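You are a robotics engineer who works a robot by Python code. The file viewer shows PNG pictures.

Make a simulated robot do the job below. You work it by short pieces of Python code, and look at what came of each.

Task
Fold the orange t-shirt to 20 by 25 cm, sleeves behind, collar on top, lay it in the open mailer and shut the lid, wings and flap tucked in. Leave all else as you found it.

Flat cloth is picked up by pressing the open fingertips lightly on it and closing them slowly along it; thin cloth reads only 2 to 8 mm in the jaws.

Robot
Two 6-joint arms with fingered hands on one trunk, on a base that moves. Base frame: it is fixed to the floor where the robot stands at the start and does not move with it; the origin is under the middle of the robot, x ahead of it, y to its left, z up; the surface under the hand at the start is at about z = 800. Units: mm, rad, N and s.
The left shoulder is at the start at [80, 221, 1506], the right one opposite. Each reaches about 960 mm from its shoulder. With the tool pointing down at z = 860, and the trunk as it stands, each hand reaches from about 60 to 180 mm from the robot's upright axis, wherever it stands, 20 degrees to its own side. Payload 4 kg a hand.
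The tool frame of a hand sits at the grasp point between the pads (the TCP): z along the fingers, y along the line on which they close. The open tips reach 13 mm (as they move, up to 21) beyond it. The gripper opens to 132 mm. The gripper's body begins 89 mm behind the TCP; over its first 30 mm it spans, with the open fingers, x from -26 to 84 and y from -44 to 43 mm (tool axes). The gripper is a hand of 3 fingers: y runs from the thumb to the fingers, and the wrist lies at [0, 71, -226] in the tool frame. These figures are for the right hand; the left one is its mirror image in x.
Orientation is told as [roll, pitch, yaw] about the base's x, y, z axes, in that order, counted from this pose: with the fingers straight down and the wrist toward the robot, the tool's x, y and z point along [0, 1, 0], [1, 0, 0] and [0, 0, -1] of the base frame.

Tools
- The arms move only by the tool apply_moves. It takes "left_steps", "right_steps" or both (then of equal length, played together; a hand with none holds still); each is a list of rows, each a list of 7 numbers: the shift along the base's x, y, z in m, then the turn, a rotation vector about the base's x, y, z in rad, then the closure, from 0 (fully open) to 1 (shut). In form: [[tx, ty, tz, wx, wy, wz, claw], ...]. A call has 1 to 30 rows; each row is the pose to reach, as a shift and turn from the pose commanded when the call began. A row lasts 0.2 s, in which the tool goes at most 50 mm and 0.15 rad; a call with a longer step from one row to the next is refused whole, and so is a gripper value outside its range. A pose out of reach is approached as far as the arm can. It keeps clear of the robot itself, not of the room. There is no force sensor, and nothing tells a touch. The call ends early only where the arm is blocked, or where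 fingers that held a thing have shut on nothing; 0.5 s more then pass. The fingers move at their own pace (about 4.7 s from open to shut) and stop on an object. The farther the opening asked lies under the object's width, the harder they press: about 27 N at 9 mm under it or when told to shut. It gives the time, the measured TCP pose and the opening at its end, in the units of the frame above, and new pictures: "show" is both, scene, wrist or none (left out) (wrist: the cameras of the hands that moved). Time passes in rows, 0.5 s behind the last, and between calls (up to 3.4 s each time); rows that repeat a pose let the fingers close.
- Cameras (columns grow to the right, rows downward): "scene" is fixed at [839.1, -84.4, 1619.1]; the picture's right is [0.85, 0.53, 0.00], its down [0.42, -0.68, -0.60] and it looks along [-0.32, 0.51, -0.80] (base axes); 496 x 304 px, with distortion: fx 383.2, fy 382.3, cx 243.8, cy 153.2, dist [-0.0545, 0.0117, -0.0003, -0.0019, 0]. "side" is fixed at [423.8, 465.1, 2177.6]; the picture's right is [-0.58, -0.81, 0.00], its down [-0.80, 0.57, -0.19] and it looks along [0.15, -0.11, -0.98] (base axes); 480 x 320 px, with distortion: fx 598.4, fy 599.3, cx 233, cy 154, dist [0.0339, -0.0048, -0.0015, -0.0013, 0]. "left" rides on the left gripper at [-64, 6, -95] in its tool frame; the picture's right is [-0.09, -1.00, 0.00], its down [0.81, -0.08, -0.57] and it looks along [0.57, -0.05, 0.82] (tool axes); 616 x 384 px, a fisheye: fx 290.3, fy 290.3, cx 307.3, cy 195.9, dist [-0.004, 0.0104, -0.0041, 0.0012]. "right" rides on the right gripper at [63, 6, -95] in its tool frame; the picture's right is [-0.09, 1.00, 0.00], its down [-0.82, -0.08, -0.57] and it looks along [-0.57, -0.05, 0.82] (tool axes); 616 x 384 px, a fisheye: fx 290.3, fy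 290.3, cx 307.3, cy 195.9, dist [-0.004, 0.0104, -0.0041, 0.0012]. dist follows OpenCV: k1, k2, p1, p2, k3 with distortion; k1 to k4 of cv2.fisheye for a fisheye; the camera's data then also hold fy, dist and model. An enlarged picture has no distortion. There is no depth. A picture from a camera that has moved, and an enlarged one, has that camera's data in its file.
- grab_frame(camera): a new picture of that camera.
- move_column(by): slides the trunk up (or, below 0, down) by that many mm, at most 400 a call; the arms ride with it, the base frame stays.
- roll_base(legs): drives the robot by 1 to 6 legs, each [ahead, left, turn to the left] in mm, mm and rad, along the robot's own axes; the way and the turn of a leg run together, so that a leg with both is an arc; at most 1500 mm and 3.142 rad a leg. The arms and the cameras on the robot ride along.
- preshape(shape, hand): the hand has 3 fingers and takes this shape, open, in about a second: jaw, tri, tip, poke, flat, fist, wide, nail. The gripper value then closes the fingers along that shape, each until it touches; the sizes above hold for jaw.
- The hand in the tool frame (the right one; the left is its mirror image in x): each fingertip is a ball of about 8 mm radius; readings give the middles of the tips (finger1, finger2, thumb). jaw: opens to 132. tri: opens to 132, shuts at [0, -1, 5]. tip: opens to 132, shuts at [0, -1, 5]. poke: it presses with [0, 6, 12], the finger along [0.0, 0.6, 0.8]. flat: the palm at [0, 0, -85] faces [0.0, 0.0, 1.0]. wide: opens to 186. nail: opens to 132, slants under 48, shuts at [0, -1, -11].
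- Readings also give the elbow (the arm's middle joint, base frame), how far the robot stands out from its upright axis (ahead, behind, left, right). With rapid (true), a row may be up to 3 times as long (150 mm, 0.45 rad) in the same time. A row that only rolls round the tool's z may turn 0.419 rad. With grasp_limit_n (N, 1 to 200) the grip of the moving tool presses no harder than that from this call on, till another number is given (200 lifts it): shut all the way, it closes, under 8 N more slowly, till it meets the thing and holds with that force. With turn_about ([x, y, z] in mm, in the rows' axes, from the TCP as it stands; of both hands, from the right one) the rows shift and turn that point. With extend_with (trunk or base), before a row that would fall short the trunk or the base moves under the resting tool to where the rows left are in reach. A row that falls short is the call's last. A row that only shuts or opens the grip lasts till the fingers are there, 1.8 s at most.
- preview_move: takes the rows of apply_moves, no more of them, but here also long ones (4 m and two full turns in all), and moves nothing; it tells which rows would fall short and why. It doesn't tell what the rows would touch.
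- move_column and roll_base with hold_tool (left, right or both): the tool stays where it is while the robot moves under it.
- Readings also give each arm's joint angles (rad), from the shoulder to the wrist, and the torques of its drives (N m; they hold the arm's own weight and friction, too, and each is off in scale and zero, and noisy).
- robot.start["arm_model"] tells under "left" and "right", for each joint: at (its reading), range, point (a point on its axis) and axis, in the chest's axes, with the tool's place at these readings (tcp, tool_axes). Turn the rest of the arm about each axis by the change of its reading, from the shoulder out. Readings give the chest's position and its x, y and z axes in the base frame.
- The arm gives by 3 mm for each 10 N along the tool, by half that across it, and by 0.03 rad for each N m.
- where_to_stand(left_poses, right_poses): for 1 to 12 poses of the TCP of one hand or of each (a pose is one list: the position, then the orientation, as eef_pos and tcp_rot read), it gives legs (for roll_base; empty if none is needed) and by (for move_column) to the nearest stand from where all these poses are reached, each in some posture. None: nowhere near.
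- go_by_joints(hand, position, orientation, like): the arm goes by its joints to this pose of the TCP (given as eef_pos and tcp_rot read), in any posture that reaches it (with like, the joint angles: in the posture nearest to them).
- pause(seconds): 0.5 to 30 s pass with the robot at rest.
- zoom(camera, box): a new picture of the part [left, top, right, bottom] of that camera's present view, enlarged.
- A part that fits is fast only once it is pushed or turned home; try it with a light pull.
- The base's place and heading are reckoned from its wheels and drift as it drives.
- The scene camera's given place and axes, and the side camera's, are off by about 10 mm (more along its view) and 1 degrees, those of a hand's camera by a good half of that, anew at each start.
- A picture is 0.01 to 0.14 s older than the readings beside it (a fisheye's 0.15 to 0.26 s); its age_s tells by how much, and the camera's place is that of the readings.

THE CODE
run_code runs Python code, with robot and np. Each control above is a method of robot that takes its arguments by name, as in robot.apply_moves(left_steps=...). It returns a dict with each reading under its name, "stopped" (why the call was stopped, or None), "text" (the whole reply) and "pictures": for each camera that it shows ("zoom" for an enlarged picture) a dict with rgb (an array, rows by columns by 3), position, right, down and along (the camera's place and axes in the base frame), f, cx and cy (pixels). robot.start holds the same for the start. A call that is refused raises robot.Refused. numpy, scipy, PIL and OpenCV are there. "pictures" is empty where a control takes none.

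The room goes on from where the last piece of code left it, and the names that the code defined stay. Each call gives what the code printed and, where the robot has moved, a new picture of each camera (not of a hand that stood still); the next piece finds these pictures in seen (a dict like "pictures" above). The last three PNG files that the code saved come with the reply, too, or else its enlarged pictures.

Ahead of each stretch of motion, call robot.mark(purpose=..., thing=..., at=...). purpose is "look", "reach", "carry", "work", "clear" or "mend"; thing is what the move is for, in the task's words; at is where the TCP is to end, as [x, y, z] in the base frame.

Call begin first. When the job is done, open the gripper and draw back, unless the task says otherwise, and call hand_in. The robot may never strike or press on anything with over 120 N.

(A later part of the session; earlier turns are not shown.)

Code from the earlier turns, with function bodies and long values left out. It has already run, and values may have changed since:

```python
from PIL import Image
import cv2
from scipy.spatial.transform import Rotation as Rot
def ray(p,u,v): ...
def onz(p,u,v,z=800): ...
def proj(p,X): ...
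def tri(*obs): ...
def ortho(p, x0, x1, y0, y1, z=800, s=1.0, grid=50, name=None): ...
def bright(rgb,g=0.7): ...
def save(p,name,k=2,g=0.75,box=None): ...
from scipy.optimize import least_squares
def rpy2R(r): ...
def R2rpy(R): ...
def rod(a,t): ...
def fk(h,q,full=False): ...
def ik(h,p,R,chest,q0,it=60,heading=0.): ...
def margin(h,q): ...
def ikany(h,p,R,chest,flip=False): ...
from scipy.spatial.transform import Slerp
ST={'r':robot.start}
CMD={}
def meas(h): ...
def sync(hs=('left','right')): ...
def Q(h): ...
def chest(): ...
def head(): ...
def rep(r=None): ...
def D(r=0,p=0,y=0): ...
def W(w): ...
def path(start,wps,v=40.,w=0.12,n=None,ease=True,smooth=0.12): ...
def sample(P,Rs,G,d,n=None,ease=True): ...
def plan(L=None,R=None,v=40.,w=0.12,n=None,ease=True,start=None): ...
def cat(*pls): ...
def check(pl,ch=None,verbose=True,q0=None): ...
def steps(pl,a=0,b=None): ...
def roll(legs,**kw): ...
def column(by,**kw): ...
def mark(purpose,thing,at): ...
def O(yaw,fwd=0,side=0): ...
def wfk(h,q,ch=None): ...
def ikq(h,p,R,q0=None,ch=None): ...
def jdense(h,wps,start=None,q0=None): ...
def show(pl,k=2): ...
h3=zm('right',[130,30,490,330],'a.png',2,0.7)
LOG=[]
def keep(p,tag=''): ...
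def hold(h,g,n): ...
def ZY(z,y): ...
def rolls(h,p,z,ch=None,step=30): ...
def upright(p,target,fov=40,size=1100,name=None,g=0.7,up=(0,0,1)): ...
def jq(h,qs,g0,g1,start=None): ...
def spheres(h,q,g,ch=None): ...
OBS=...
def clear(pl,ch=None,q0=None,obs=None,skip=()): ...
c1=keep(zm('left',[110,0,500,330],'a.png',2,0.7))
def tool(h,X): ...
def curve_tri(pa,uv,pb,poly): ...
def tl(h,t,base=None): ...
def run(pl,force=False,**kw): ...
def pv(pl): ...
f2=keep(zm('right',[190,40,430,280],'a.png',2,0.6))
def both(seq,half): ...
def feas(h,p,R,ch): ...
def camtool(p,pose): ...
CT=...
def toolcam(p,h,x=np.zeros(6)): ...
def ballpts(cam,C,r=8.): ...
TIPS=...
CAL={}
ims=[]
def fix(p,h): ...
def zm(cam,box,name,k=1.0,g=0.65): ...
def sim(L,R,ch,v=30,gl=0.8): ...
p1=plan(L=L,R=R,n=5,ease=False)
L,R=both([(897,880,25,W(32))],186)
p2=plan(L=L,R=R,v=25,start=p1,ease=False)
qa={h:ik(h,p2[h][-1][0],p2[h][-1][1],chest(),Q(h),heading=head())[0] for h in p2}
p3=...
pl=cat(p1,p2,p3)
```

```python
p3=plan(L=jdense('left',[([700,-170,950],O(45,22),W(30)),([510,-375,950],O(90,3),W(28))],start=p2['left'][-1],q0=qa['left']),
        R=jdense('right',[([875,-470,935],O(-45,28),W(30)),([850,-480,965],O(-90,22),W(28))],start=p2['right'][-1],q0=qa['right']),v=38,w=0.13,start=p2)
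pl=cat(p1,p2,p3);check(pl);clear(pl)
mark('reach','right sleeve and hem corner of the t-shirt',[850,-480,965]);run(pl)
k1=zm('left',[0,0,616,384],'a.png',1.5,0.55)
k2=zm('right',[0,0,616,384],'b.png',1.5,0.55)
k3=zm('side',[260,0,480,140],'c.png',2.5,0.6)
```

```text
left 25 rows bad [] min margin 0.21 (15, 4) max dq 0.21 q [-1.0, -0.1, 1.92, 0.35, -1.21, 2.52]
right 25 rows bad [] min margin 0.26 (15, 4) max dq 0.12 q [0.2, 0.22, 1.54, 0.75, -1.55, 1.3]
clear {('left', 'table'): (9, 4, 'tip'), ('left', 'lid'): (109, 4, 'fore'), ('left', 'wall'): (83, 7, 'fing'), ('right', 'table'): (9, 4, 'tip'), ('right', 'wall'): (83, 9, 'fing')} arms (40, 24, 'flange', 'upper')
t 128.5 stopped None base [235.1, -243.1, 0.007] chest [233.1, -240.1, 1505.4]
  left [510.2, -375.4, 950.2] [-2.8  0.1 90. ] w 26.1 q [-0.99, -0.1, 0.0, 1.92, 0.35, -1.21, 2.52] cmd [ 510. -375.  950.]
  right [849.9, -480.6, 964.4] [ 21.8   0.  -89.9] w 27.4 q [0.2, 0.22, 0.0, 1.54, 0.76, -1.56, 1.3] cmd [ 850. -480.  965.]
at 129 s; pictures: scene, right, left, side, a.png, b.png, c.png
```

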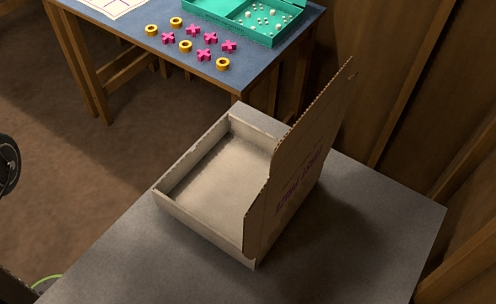

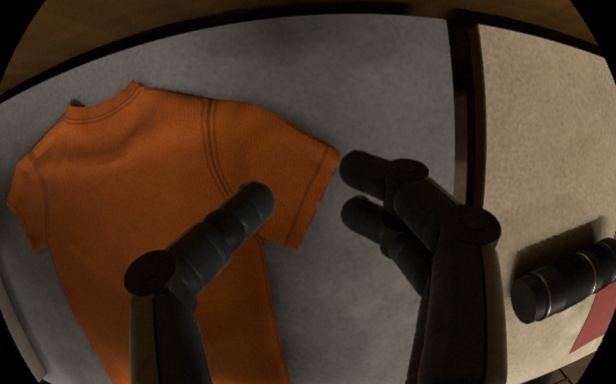

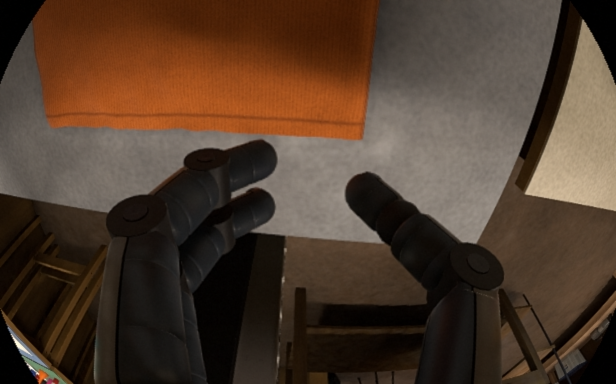

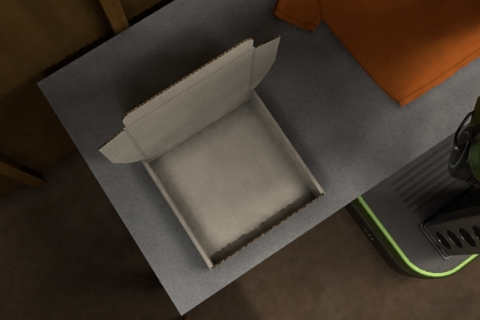

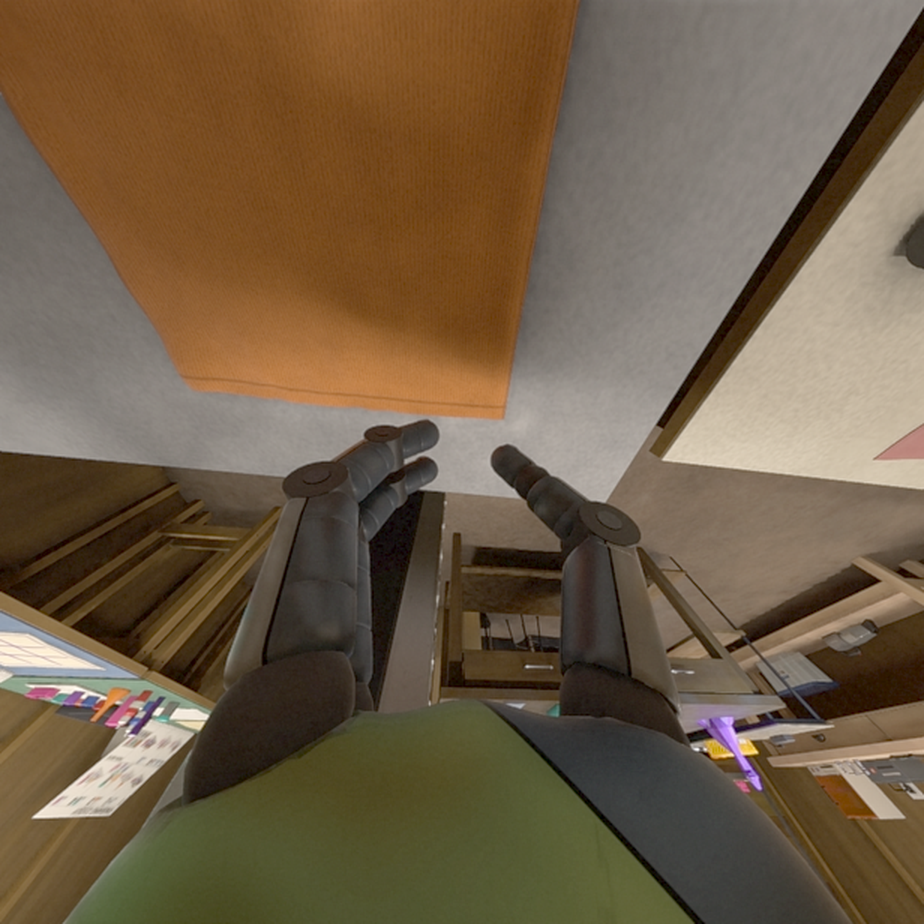

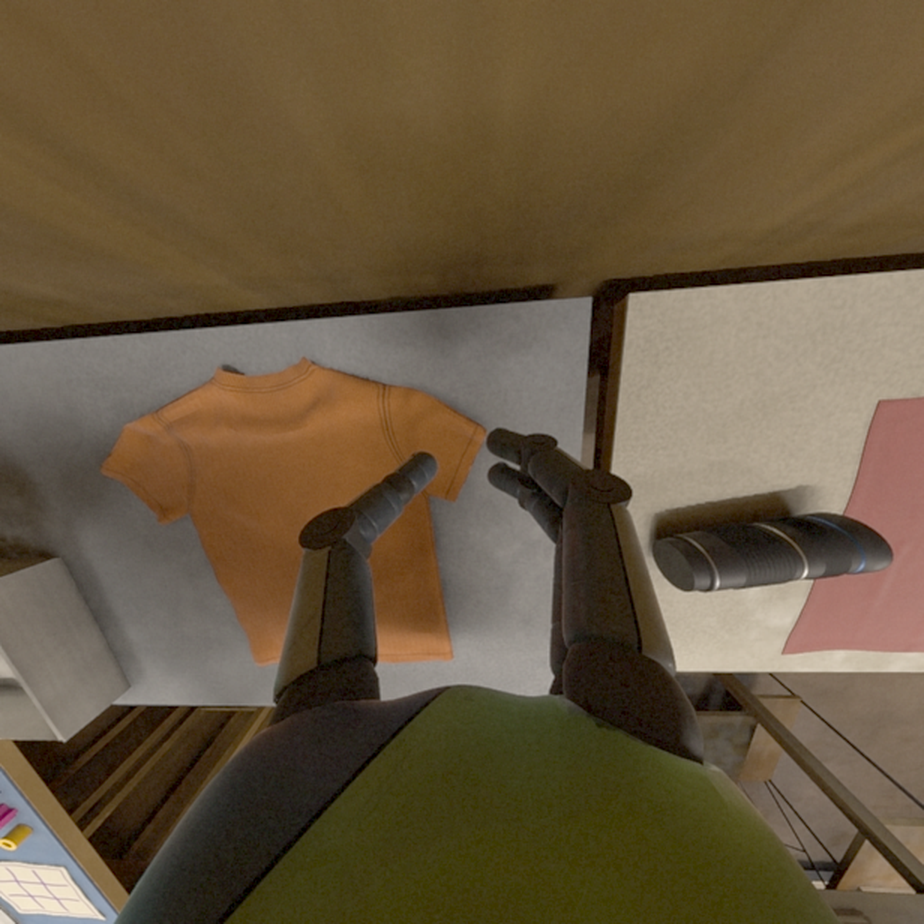

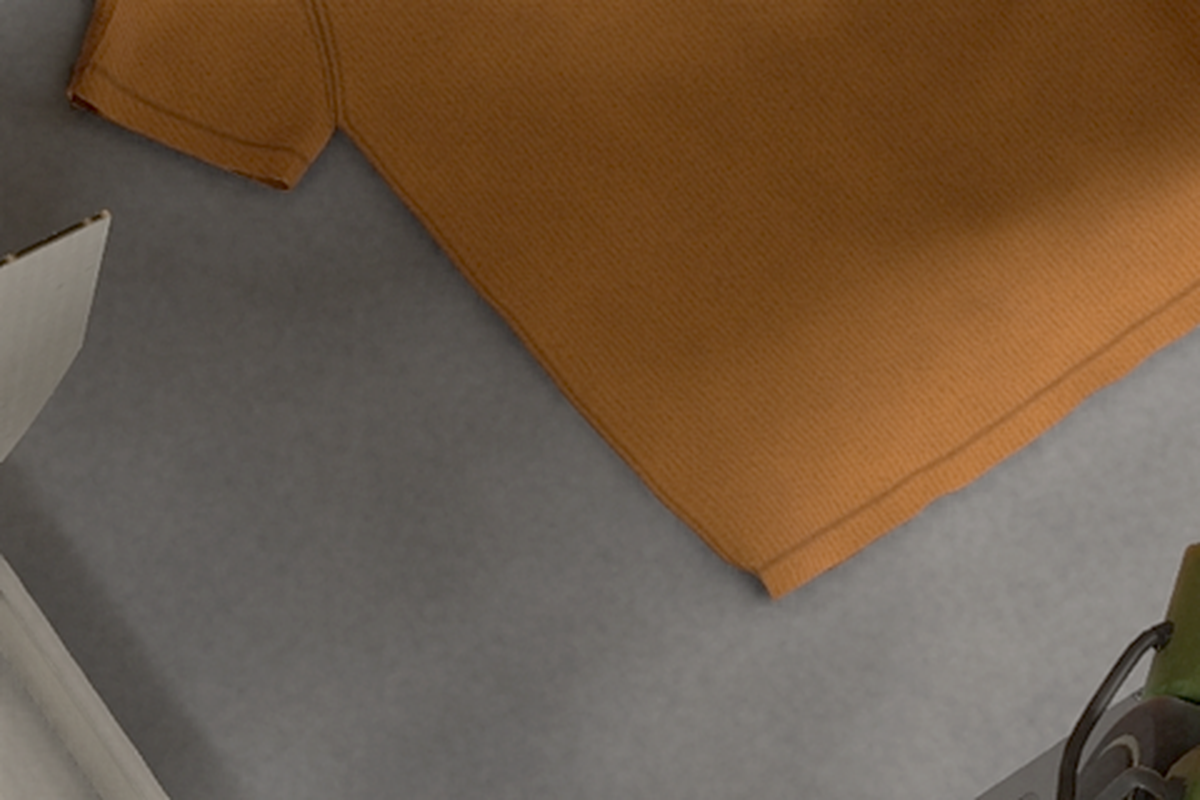

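```python
def top(p,name,x0=350,x1=1030,y0=-620,y1=120,z=803,s=1.6,g=0.6):
    return ortho({**p,'rgb':bright(p['rgb'],g)},x0,x1,y0,y1,z,s,50,name)
top(k1,'a.png');top(k2,'b.png')
print('hemR',tri((k1,504/1.5,418/1.5),(k2,453/1.5,659/1.5)),'hemL',tri((k1,191/1.5,390/1.5),(k2,257/1.5,665/1.5)))
for nm,p,uv in [('hemR',k1,(504,418)),('hemL',k1,(191,390)),('hemR',k2,(453,659)),('hemL',k2,(257,665)),('cuffR top',k2,(486,430)),('cuffR low',k2,(455,501)),('armpitR',k2,(429,494)),('armpitL',k2,(190,513)),('cuffL low',k2,(163,524)),('cuffL top',k2,(101,470)),('neckL',k2,(218,368)),('neckR',k2,(306,357)),('shR',k2,(385,385)),('shL',k2,(156,413))]:
    print(nm,onz(p,uv[0]/1.5,uv[1]/1.5,803))
```

```text
hemR (array([ 483.9, -428.5,  807.4]), [3.0, 3.0]) hemL (array([488.7, -92.9, 814.7]), [2.4, 2.4])
hemR [ 483.8 -426.7  803. ]
hemL [484.2 -75.2 803. ]
hemR [ 475. -430.  803.]
hemL [473.8 -80.  803. ]
cuffR top [ 854.4 -507.8  803. ]
cuffR low [ 760.3 -459.4  803. ]
armpitR [ 773.2 -424.5  803. ]
armpitL [768.6 -68.7 803. ]
cuffL low [754.  -19.6 803. ]
cuffL top [842.3  37.5 803. ]
neckL [ 957.9 -180.7  803. ]
neckR [ 960.1 -295.5  803. ]
shR [ 919.7 -386.9  803. ]
shL [911.7 -77.1 803. ]
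at 129 s; pictures: a.png, b.png
```

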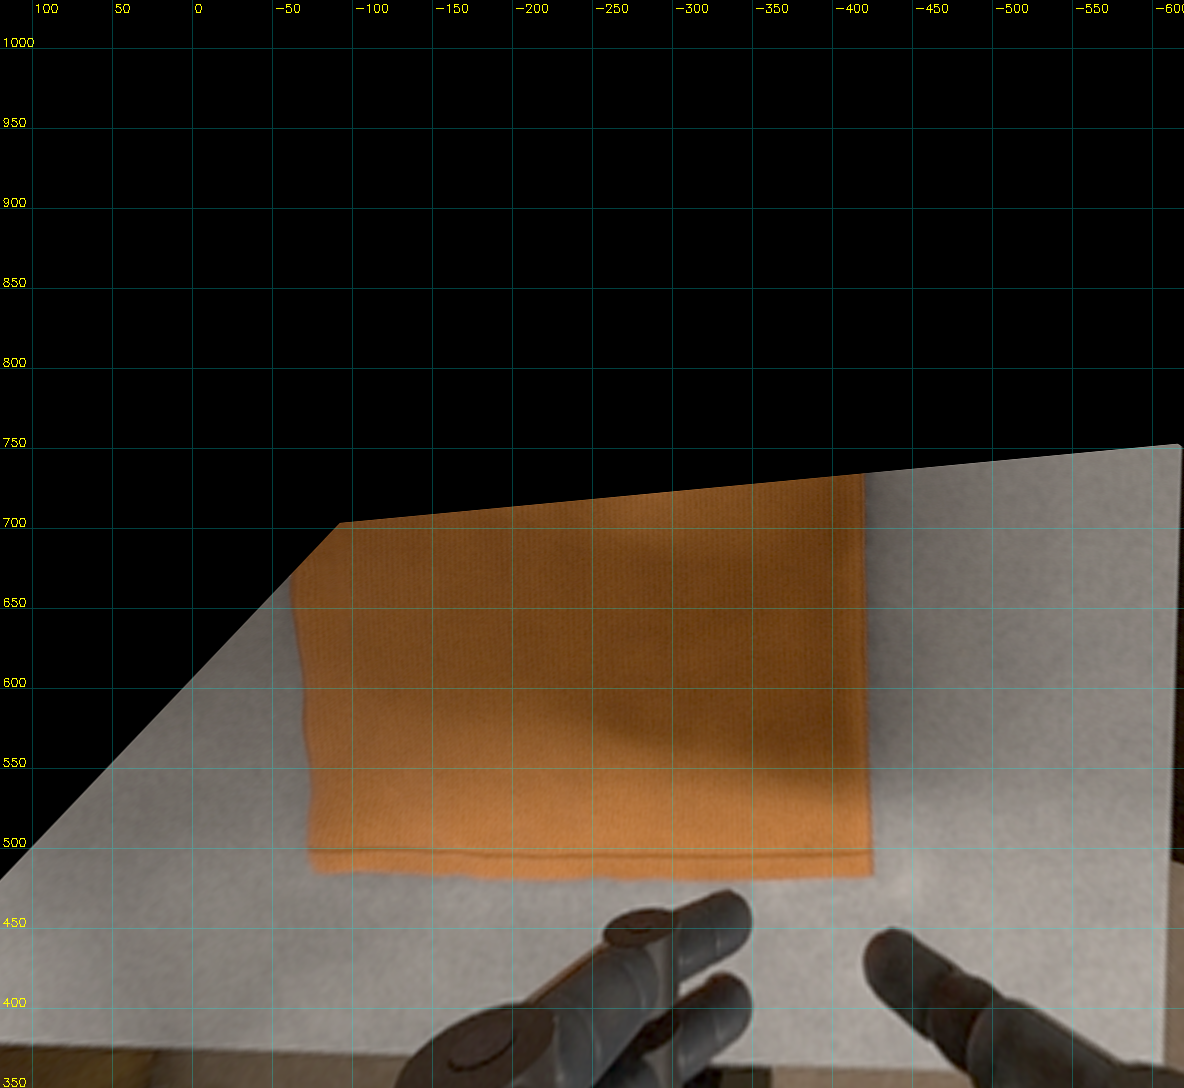

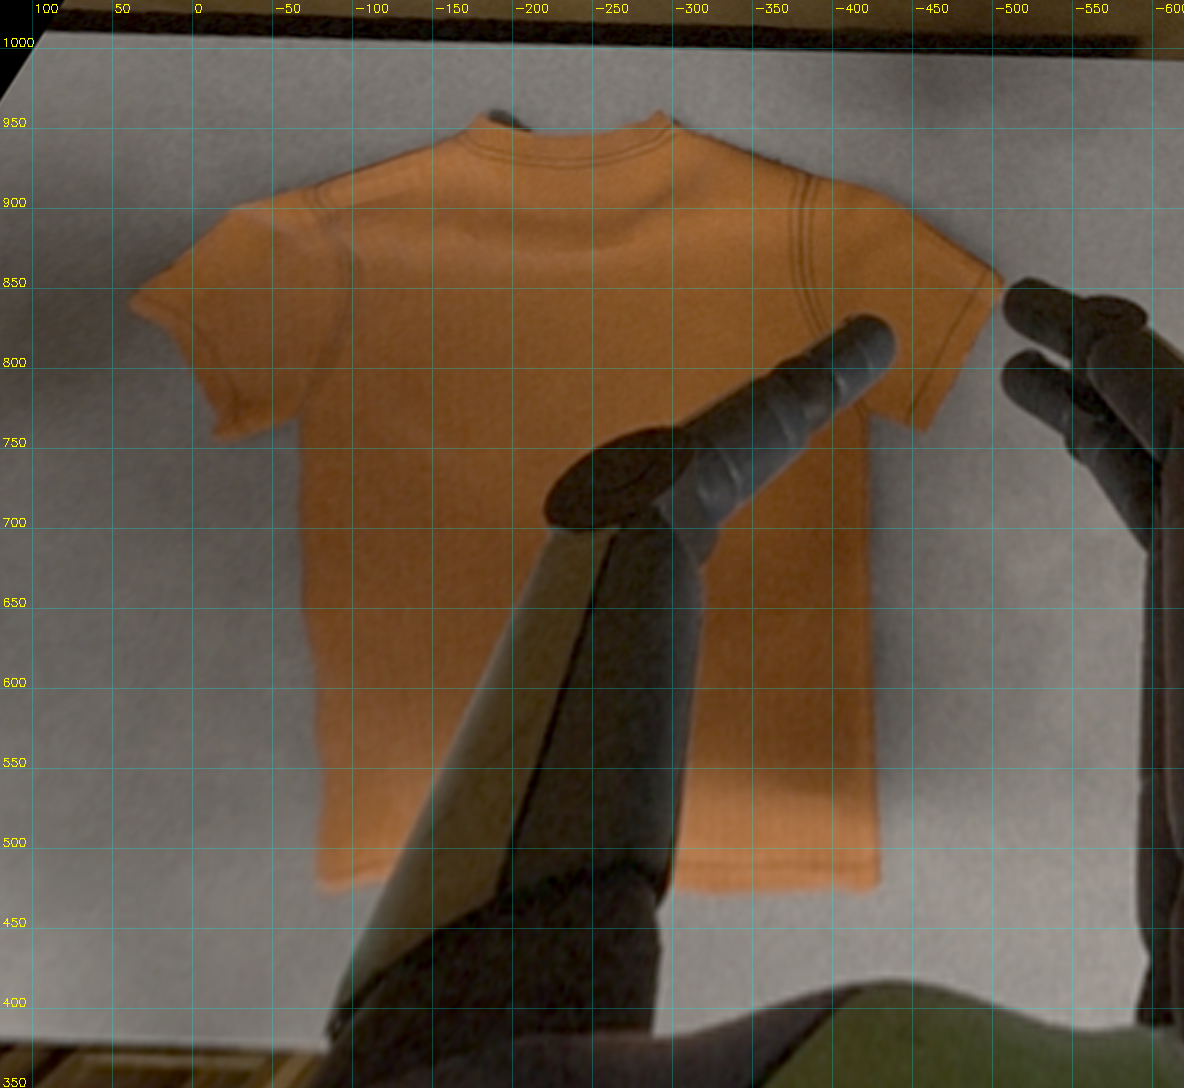

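```python
def OL(yaw,lean=0,tilt=0):
    """pinch axis level (tilt>0: thumb lower); fingers lean toward +x by 'lean' about the pinch axis"""
    R=O(yaw);s=1 if R[0,0]>0 else -1
    R=rod(R[:,0],-np.radians(tilt))@R
    return R@rod([0,1,0],s*np.radians(lean))
def tipsz(R,w):
    T=np.array([[12,w/2+8,5],[-12,w/2+8,5],[0,-w/2-9,4]]);return (T@R.T)[:,2]-8
RgR=OL(-117,20,4);RgL=OL(90,0,-1)
print(RgR[:,2].round(2).tolist(),tipsz(RgR,32),tipsz(RgL,32))
gR=np.array([846,-480,799.5-tipsz(RgR,32).min()]);gL=np.array([505,-404,799.5-tipsz(RgL,32).min()])
print(gR,gL)
pl=plan(L=[(gL+[0,0,22],RgL,W(32)),(gL,RgL,W(32))],R=[(gR+[0,0,22],RgR,W(32)),(gR,RgR,W(32))],v=25)
check(pl);clear(pl)
```

```text
[0.27, -0.21, -0.94] [ -6.9 -15.1 -13.5] [-13.4 -13.4 -11.6]
[ 846.  -480.   814.6] [ 505.  -404.   812.9]
left 9 rows bad [] min margin 0.49 (0, 5) max dq 0.08 q [-1.01, -0.01, 1.42, 0.5, -0.84, 2.35]
right 9 rows bad [] min margin 0.49 (0, 4) max dq 0.10 q [0.08, 0.22, 1.12, 0.61, -0.88, 1.54]
clear {('left', 'table'): (0, 8, 'tip'), ('right', 'table'): (0, 8, 'tip')} arms (39, 6, 'wrist', 'fore')
at 129 s; pictures: none, as the robot has not moved
```

```python
RgL=OL(90,0,2.5);gL=np.array([505,-404,800-tipsz(RgL,32).min()]);gR[2]+=0.5
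p1=plan(L=[(gL+[0,0,14],RgL,W(32))],R=[(gR+[0,0,14],RgR,W(32))],v=28)
p2=plan(L=[(gL,RgL,W(32))],R=[(gR,RgR,W(32))],n=2,start=p1)
mark('reach','right sleeve and hem corner of the t-shirt',gR);run(cat(p1,p2))
def tips():
    for h in ('left','right'):
        p,R=meas(h);T=np.array(ST['r'][h+'_fingertips']);print(h,T.tolist(),'bottoms',(p+T@R.T)[:,2]-8,'tau',ST['r'][h+'_joint torques'])
tips()
m1=zm('left',[170,40,450,320],'a.png',1.5,0.5);m2=zm('right',[170,40,450,320],'b.png',1.5,0.5)
```

```text
t 130.9 stopped None base [235.1, -243.0, 0.007] chest [231.5, -239.4, 1505.7]
  left [504.9, -404.4, 815.6] [ 0.  -2.2 89.9] w 30.0 q [-1.03, 0.02, 0.0, 1.4, 0.42, -0.88, 2.42] cmd [ 505.  -404.   813.1]
  right [846.1, -479.8, 817.5] [  20.1   -3.9 -116.9] w 31.4 q [0.08, 0.21, 0.0, 1.13, 0.61, -0.89, 1.54] cmd [ 846.  -480.   815.1]
left [[-11.6, 23.9, 6.7], [12.1, 24.2, 5.4], [-0.6, -23.8, 3.7]] bottoms [801.8 803.1 803. ] tau [0.13, 7.14, 1.56, 4.01, -0.17, 0.21, -0.05]
right [[12.1, 24.4, 5.6], [-12.3, 24.5, 4.2], [0.4, -23.4, 3.7]] bottoms [810.1 803.  804.6] tau [-0.15, 11.05, 0.61, 5.75, 0.15, -0.25, 0.17]
at 131 s; pictures: scene, right, left, side, a.png, b.png
```

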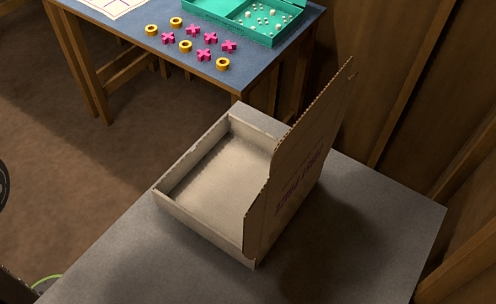

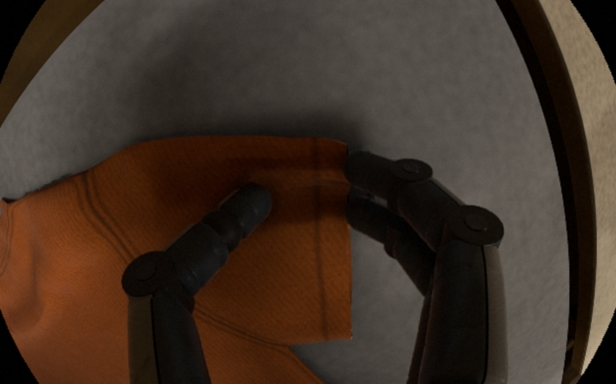

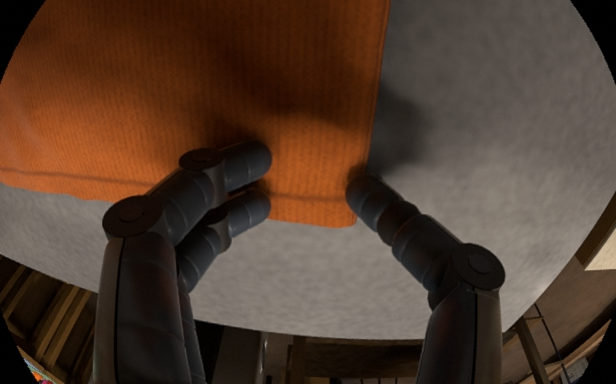

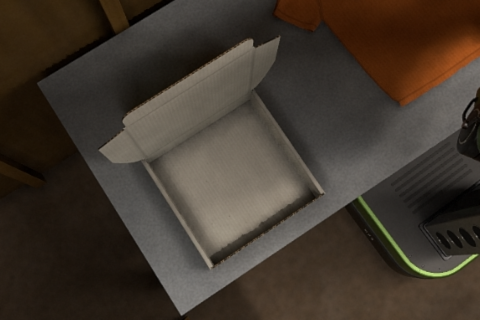

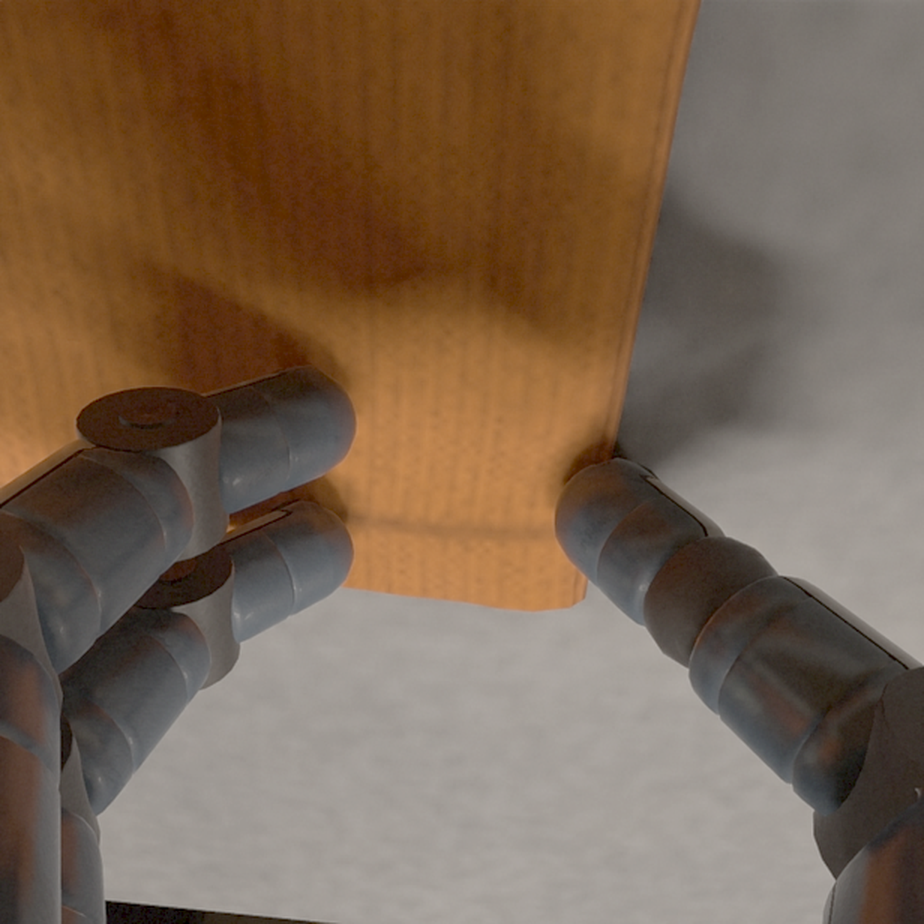

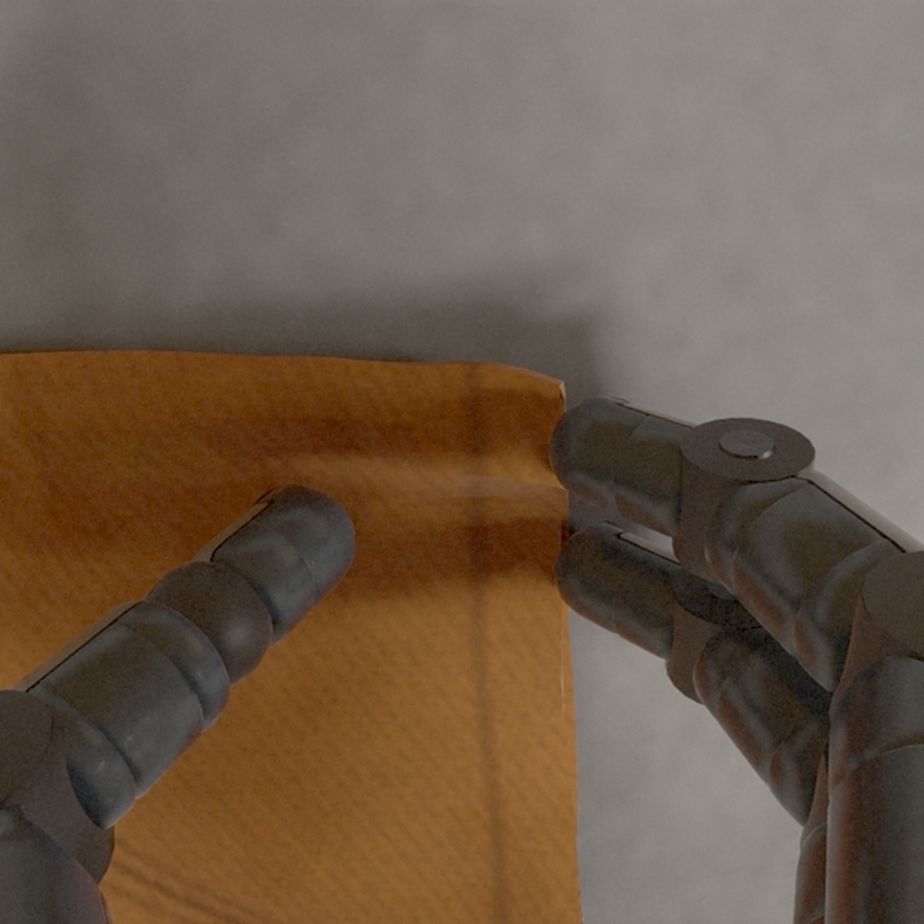

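```python
pl=plan(L=[(None,None,1.0)],R=[(None,None,1.0)],n=8,ease=False)
for h in pl: pl[h]+=[pl[h][-1]]*2
run(pl);tips()
m1=zm('left',[170,40,450,320],'a.png',1.5,0.5);m2=zm('right',[170,40,450,320],'b.png',1.5,0.5)
```

```text
t 133.3 stopped None base [235.1, -243.1, 0.007] chest [232.5, -240.0, 1505.4]
  left [505.2, -404.1, 813.5] [ 0.  -2.4 89.9] w 8.9 q [-1.03, 0.02, 0.0, 1.4, 0.42, -0.88, 2.42] cmd [ 505.  -404.   813.1]
  right [845.1, -480.4, 815.8] [  19.9   -4.  -116.8] w 8.9 q [0.08, 0.21, 0.0, 1.13, 0.61, -0.9, 1.54] cmd [ 846.  -480.   815.1]
left [[-12.3, 7.2, 2.9], [11.5, 8.3, 3.4], [0.0, -5.4, -0.1]] bottoms [802.9 802.5 805.4] tau [0.08, 7.98, 1.4, 6.07, 0.28, 0.19, 0.0]
right [[12.0, 5.6, 1.9], [-11.8, 7.1, 2.1], [-0.3, -4.4, 0.2]] bottoms [810.5 802.3 807.2] tau [-0.5, 12.43, 0.28, 7.25, 0.35, 0.01, 0.11]
at 133 s; pictures: scene, right, left, side, a.png, b.png
```

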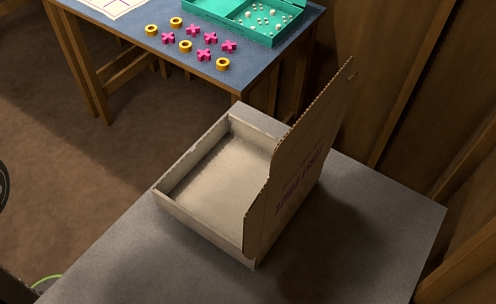

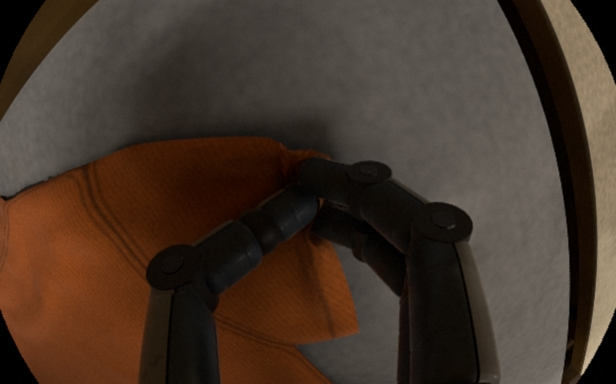

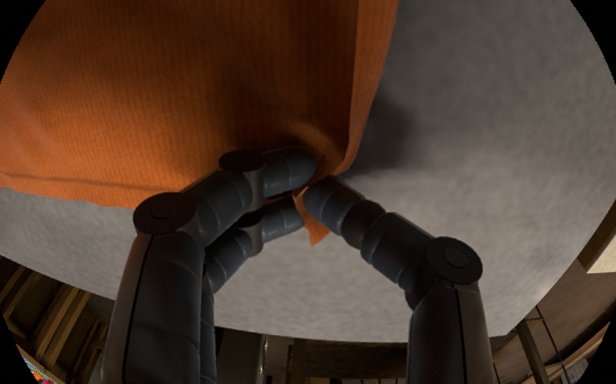

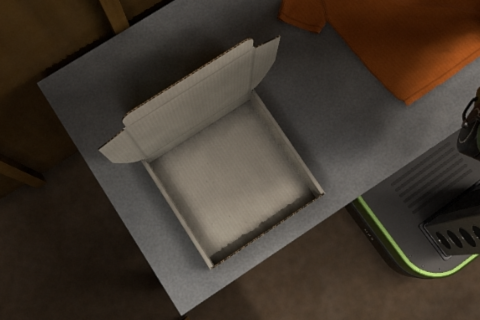

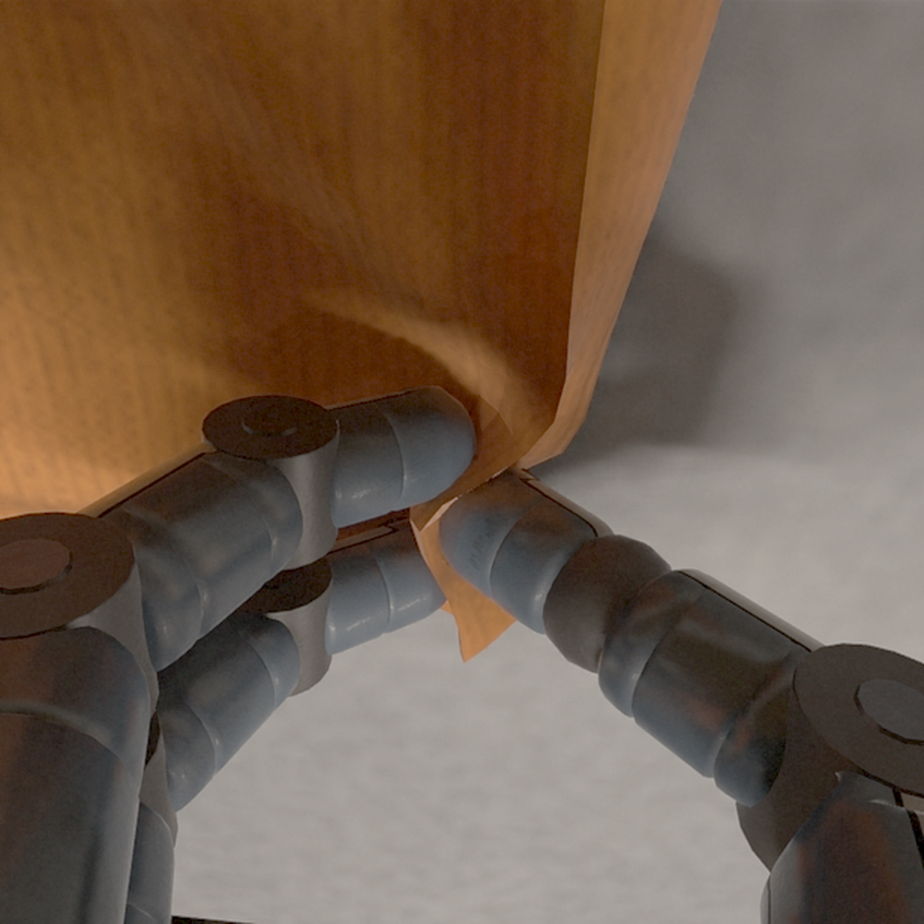

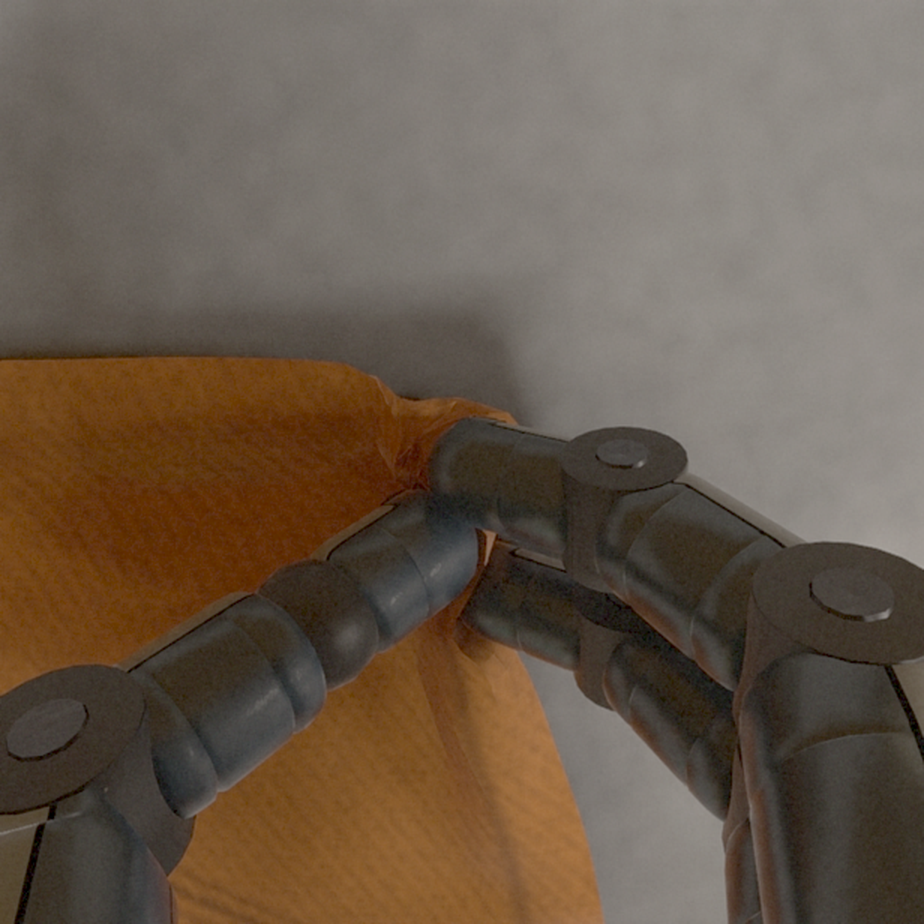

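```python
k4=zm('side',[260,0,480,140],'c.png',2.5,0.6)
def omask(p):
    im=p['rgb'].astype(float);return (im[...,0]>1.45*im[...,2]+8)&(im[...,0]>1.3*im[...,1])
a=ortho({**k3,'rgb':bright(k3['rgb'],.6)},430,950,-350,100,803,2,50);b=ortho({**k4,'rgb':bright(k4['rgb'],.6)},430,950,-350,100,803,2,50)
Image.fromarray(np.hstack([a,b])).save('a.png')
```

```text
at 133 s; pictures: c.png, a.png
```

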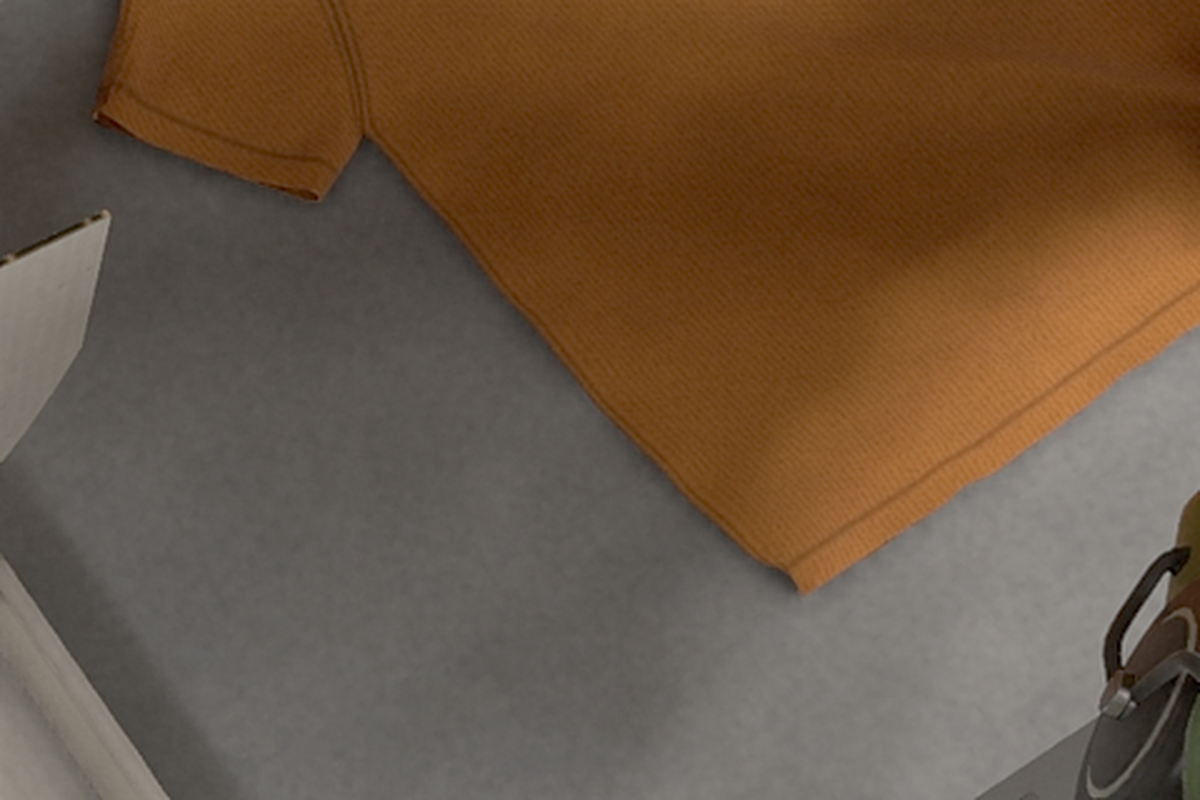

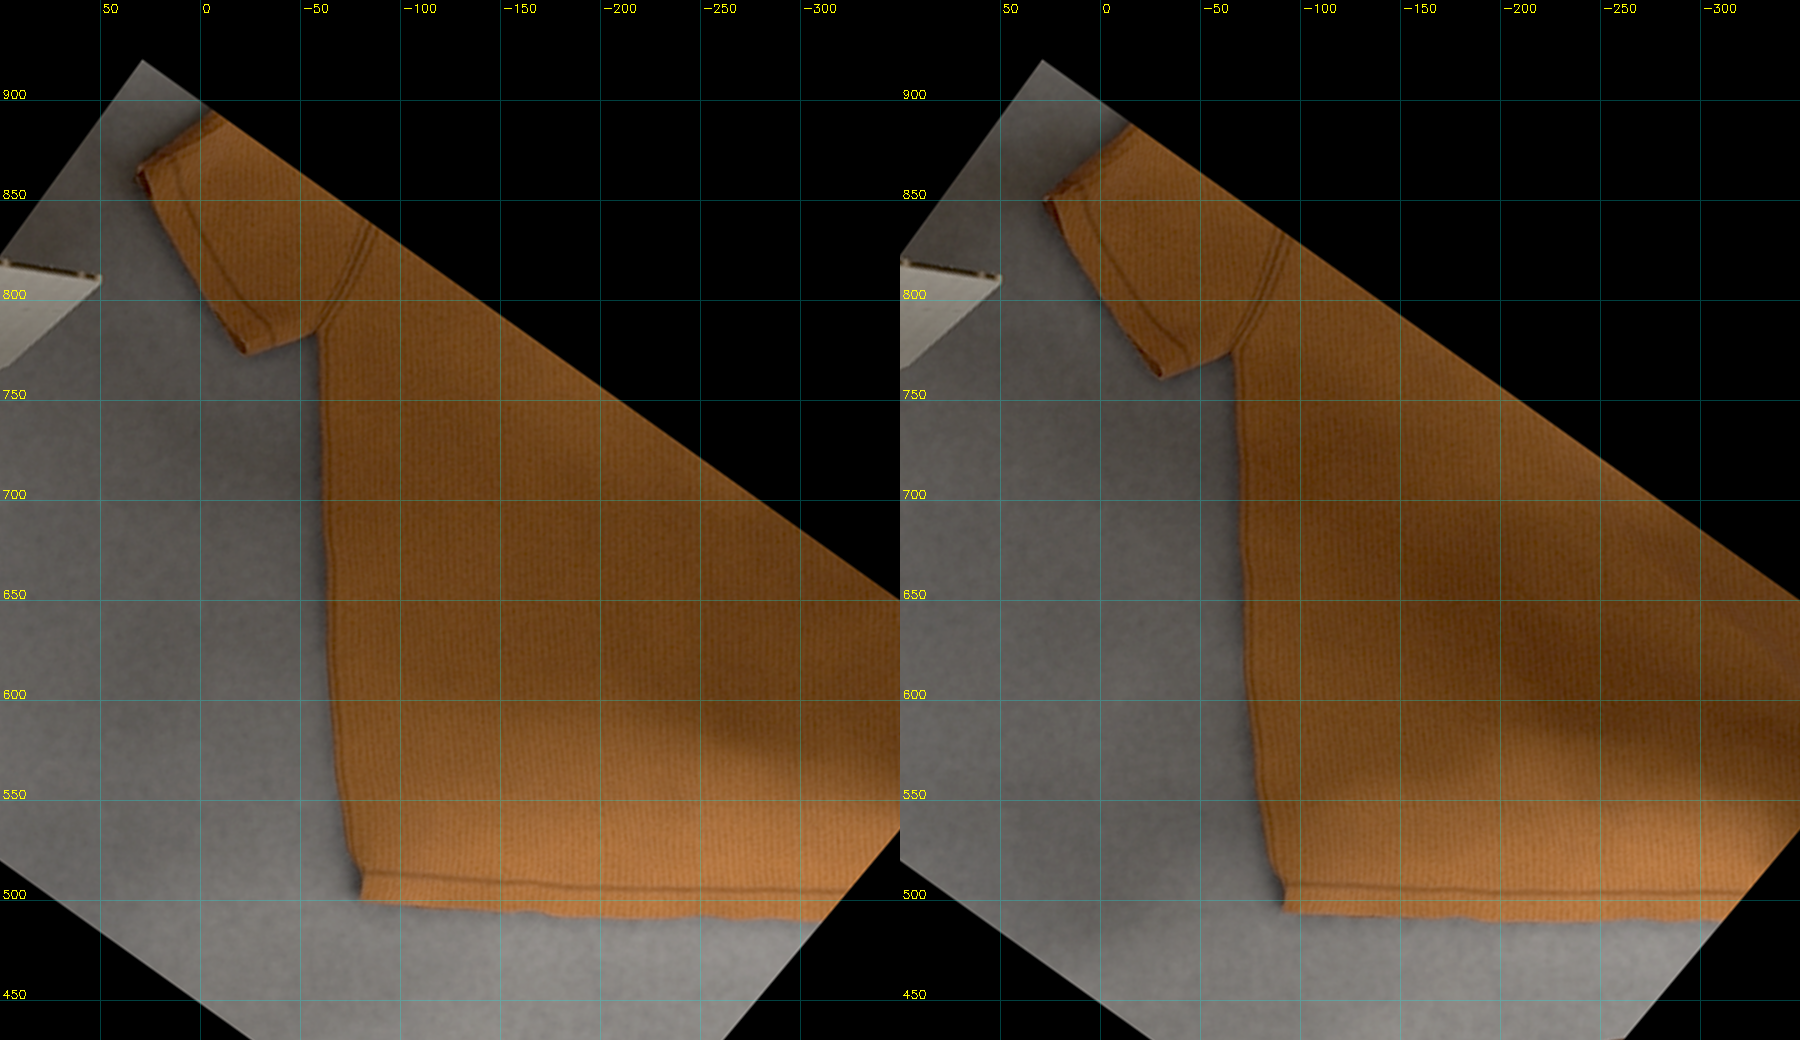

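```python
def arc(p0,p1,hpk,Ra,Rb,n=8):
    out=[];sl=Slerp([0,1],Rot.from_matrix([Ra,Rb]));p0=np.array(p0,float);p1=np.array(p1,float)
    for t in np.linspace(0,1,n+1)[1:]:
        u=(1-np.cos(np.pi*t))/2;p=p0+(p1-p0)*u;p[2]+=hpk*np.sin(np.pi*t);out.append((p,sl(u).as_matrix(),None))
    return out
eL=[503,-316,830];eR=[840,-230,830]
pl=plan(L=arc(CMD['left'][0],eL,36,RgL,OL(90,0,-30)),R=arc(CMD['right'][0],eR,92,RgR,OL(-75,22,18)),v=24,w=0.1)
check(pl);clear(pl);pv(pl);print([round(np.linalg.norm(a[0]-b[0])) for a,b in zip(pl['left'],pl['right'])])
```

```text
left 17 rows bad [] min margin 0.59 (0, 5) max dq 0.11 q [-0.57, -0.32, 1.55, 1.38, -0.95, 1.4]
right 17 rows bad [] min margin 0.80 (9, 4) max dq 0.10 q [-0.43, 0.37, 0.96, 0.41, -0.99, 1.38]
clear {('left', 'table'): (3, 0, 'tip'), ('right', 'table'): (6, 0, 'tip')} arms (33, 0, 'wrist', 'fore')
['every row is in reach']
[349, 349, 348, 347, 346, 345, 344, 344, 344, 344, 344, 345, 346, 347, 347, 348, 348]
at 133 s; pictures: scene, side
```

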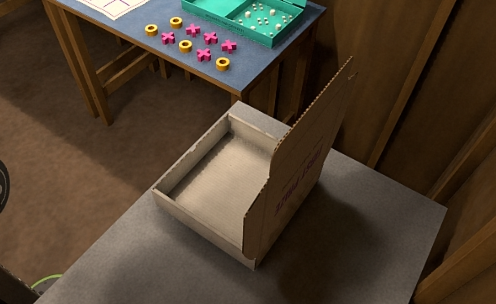

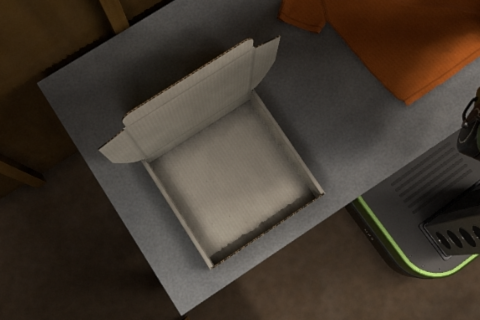

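```python
mark('work','t-shirt, right side folded behind',eR);run(pl)
m1=zm('left',[0,0,616,384],'a.png',1.5,0.5);m2=zm('right',[0,0,616,384],'b.png',1.5,0.5)
k4=zm('side',[260,0,480,140],'c.png',2.5,0.6)
```

```text
t 138.2 stopped None base [235.1, -243.1, 0.007] chest [233.0, -238.6, 1505.4]
  left [503.5, -315.2, 829.2] [ 0.  30.1 90. ] w 8.6 q [-0.57, -0.32, 0.0, 1.56, 1.38, -0.94, 1.4] cmd [ 503. -316.  830.]
  right [840.8, -229.4, 829.0] [ 21.9 -17.6 -74.9] w 3.0 q [-0.42, 0.36, 0.0, 0.97, 0.42, -1.0, 1.37] cmd [ 840. -230.  830.]
at 138 s; pictures: scene, right, left, side, a.png, b.png, c.png
```

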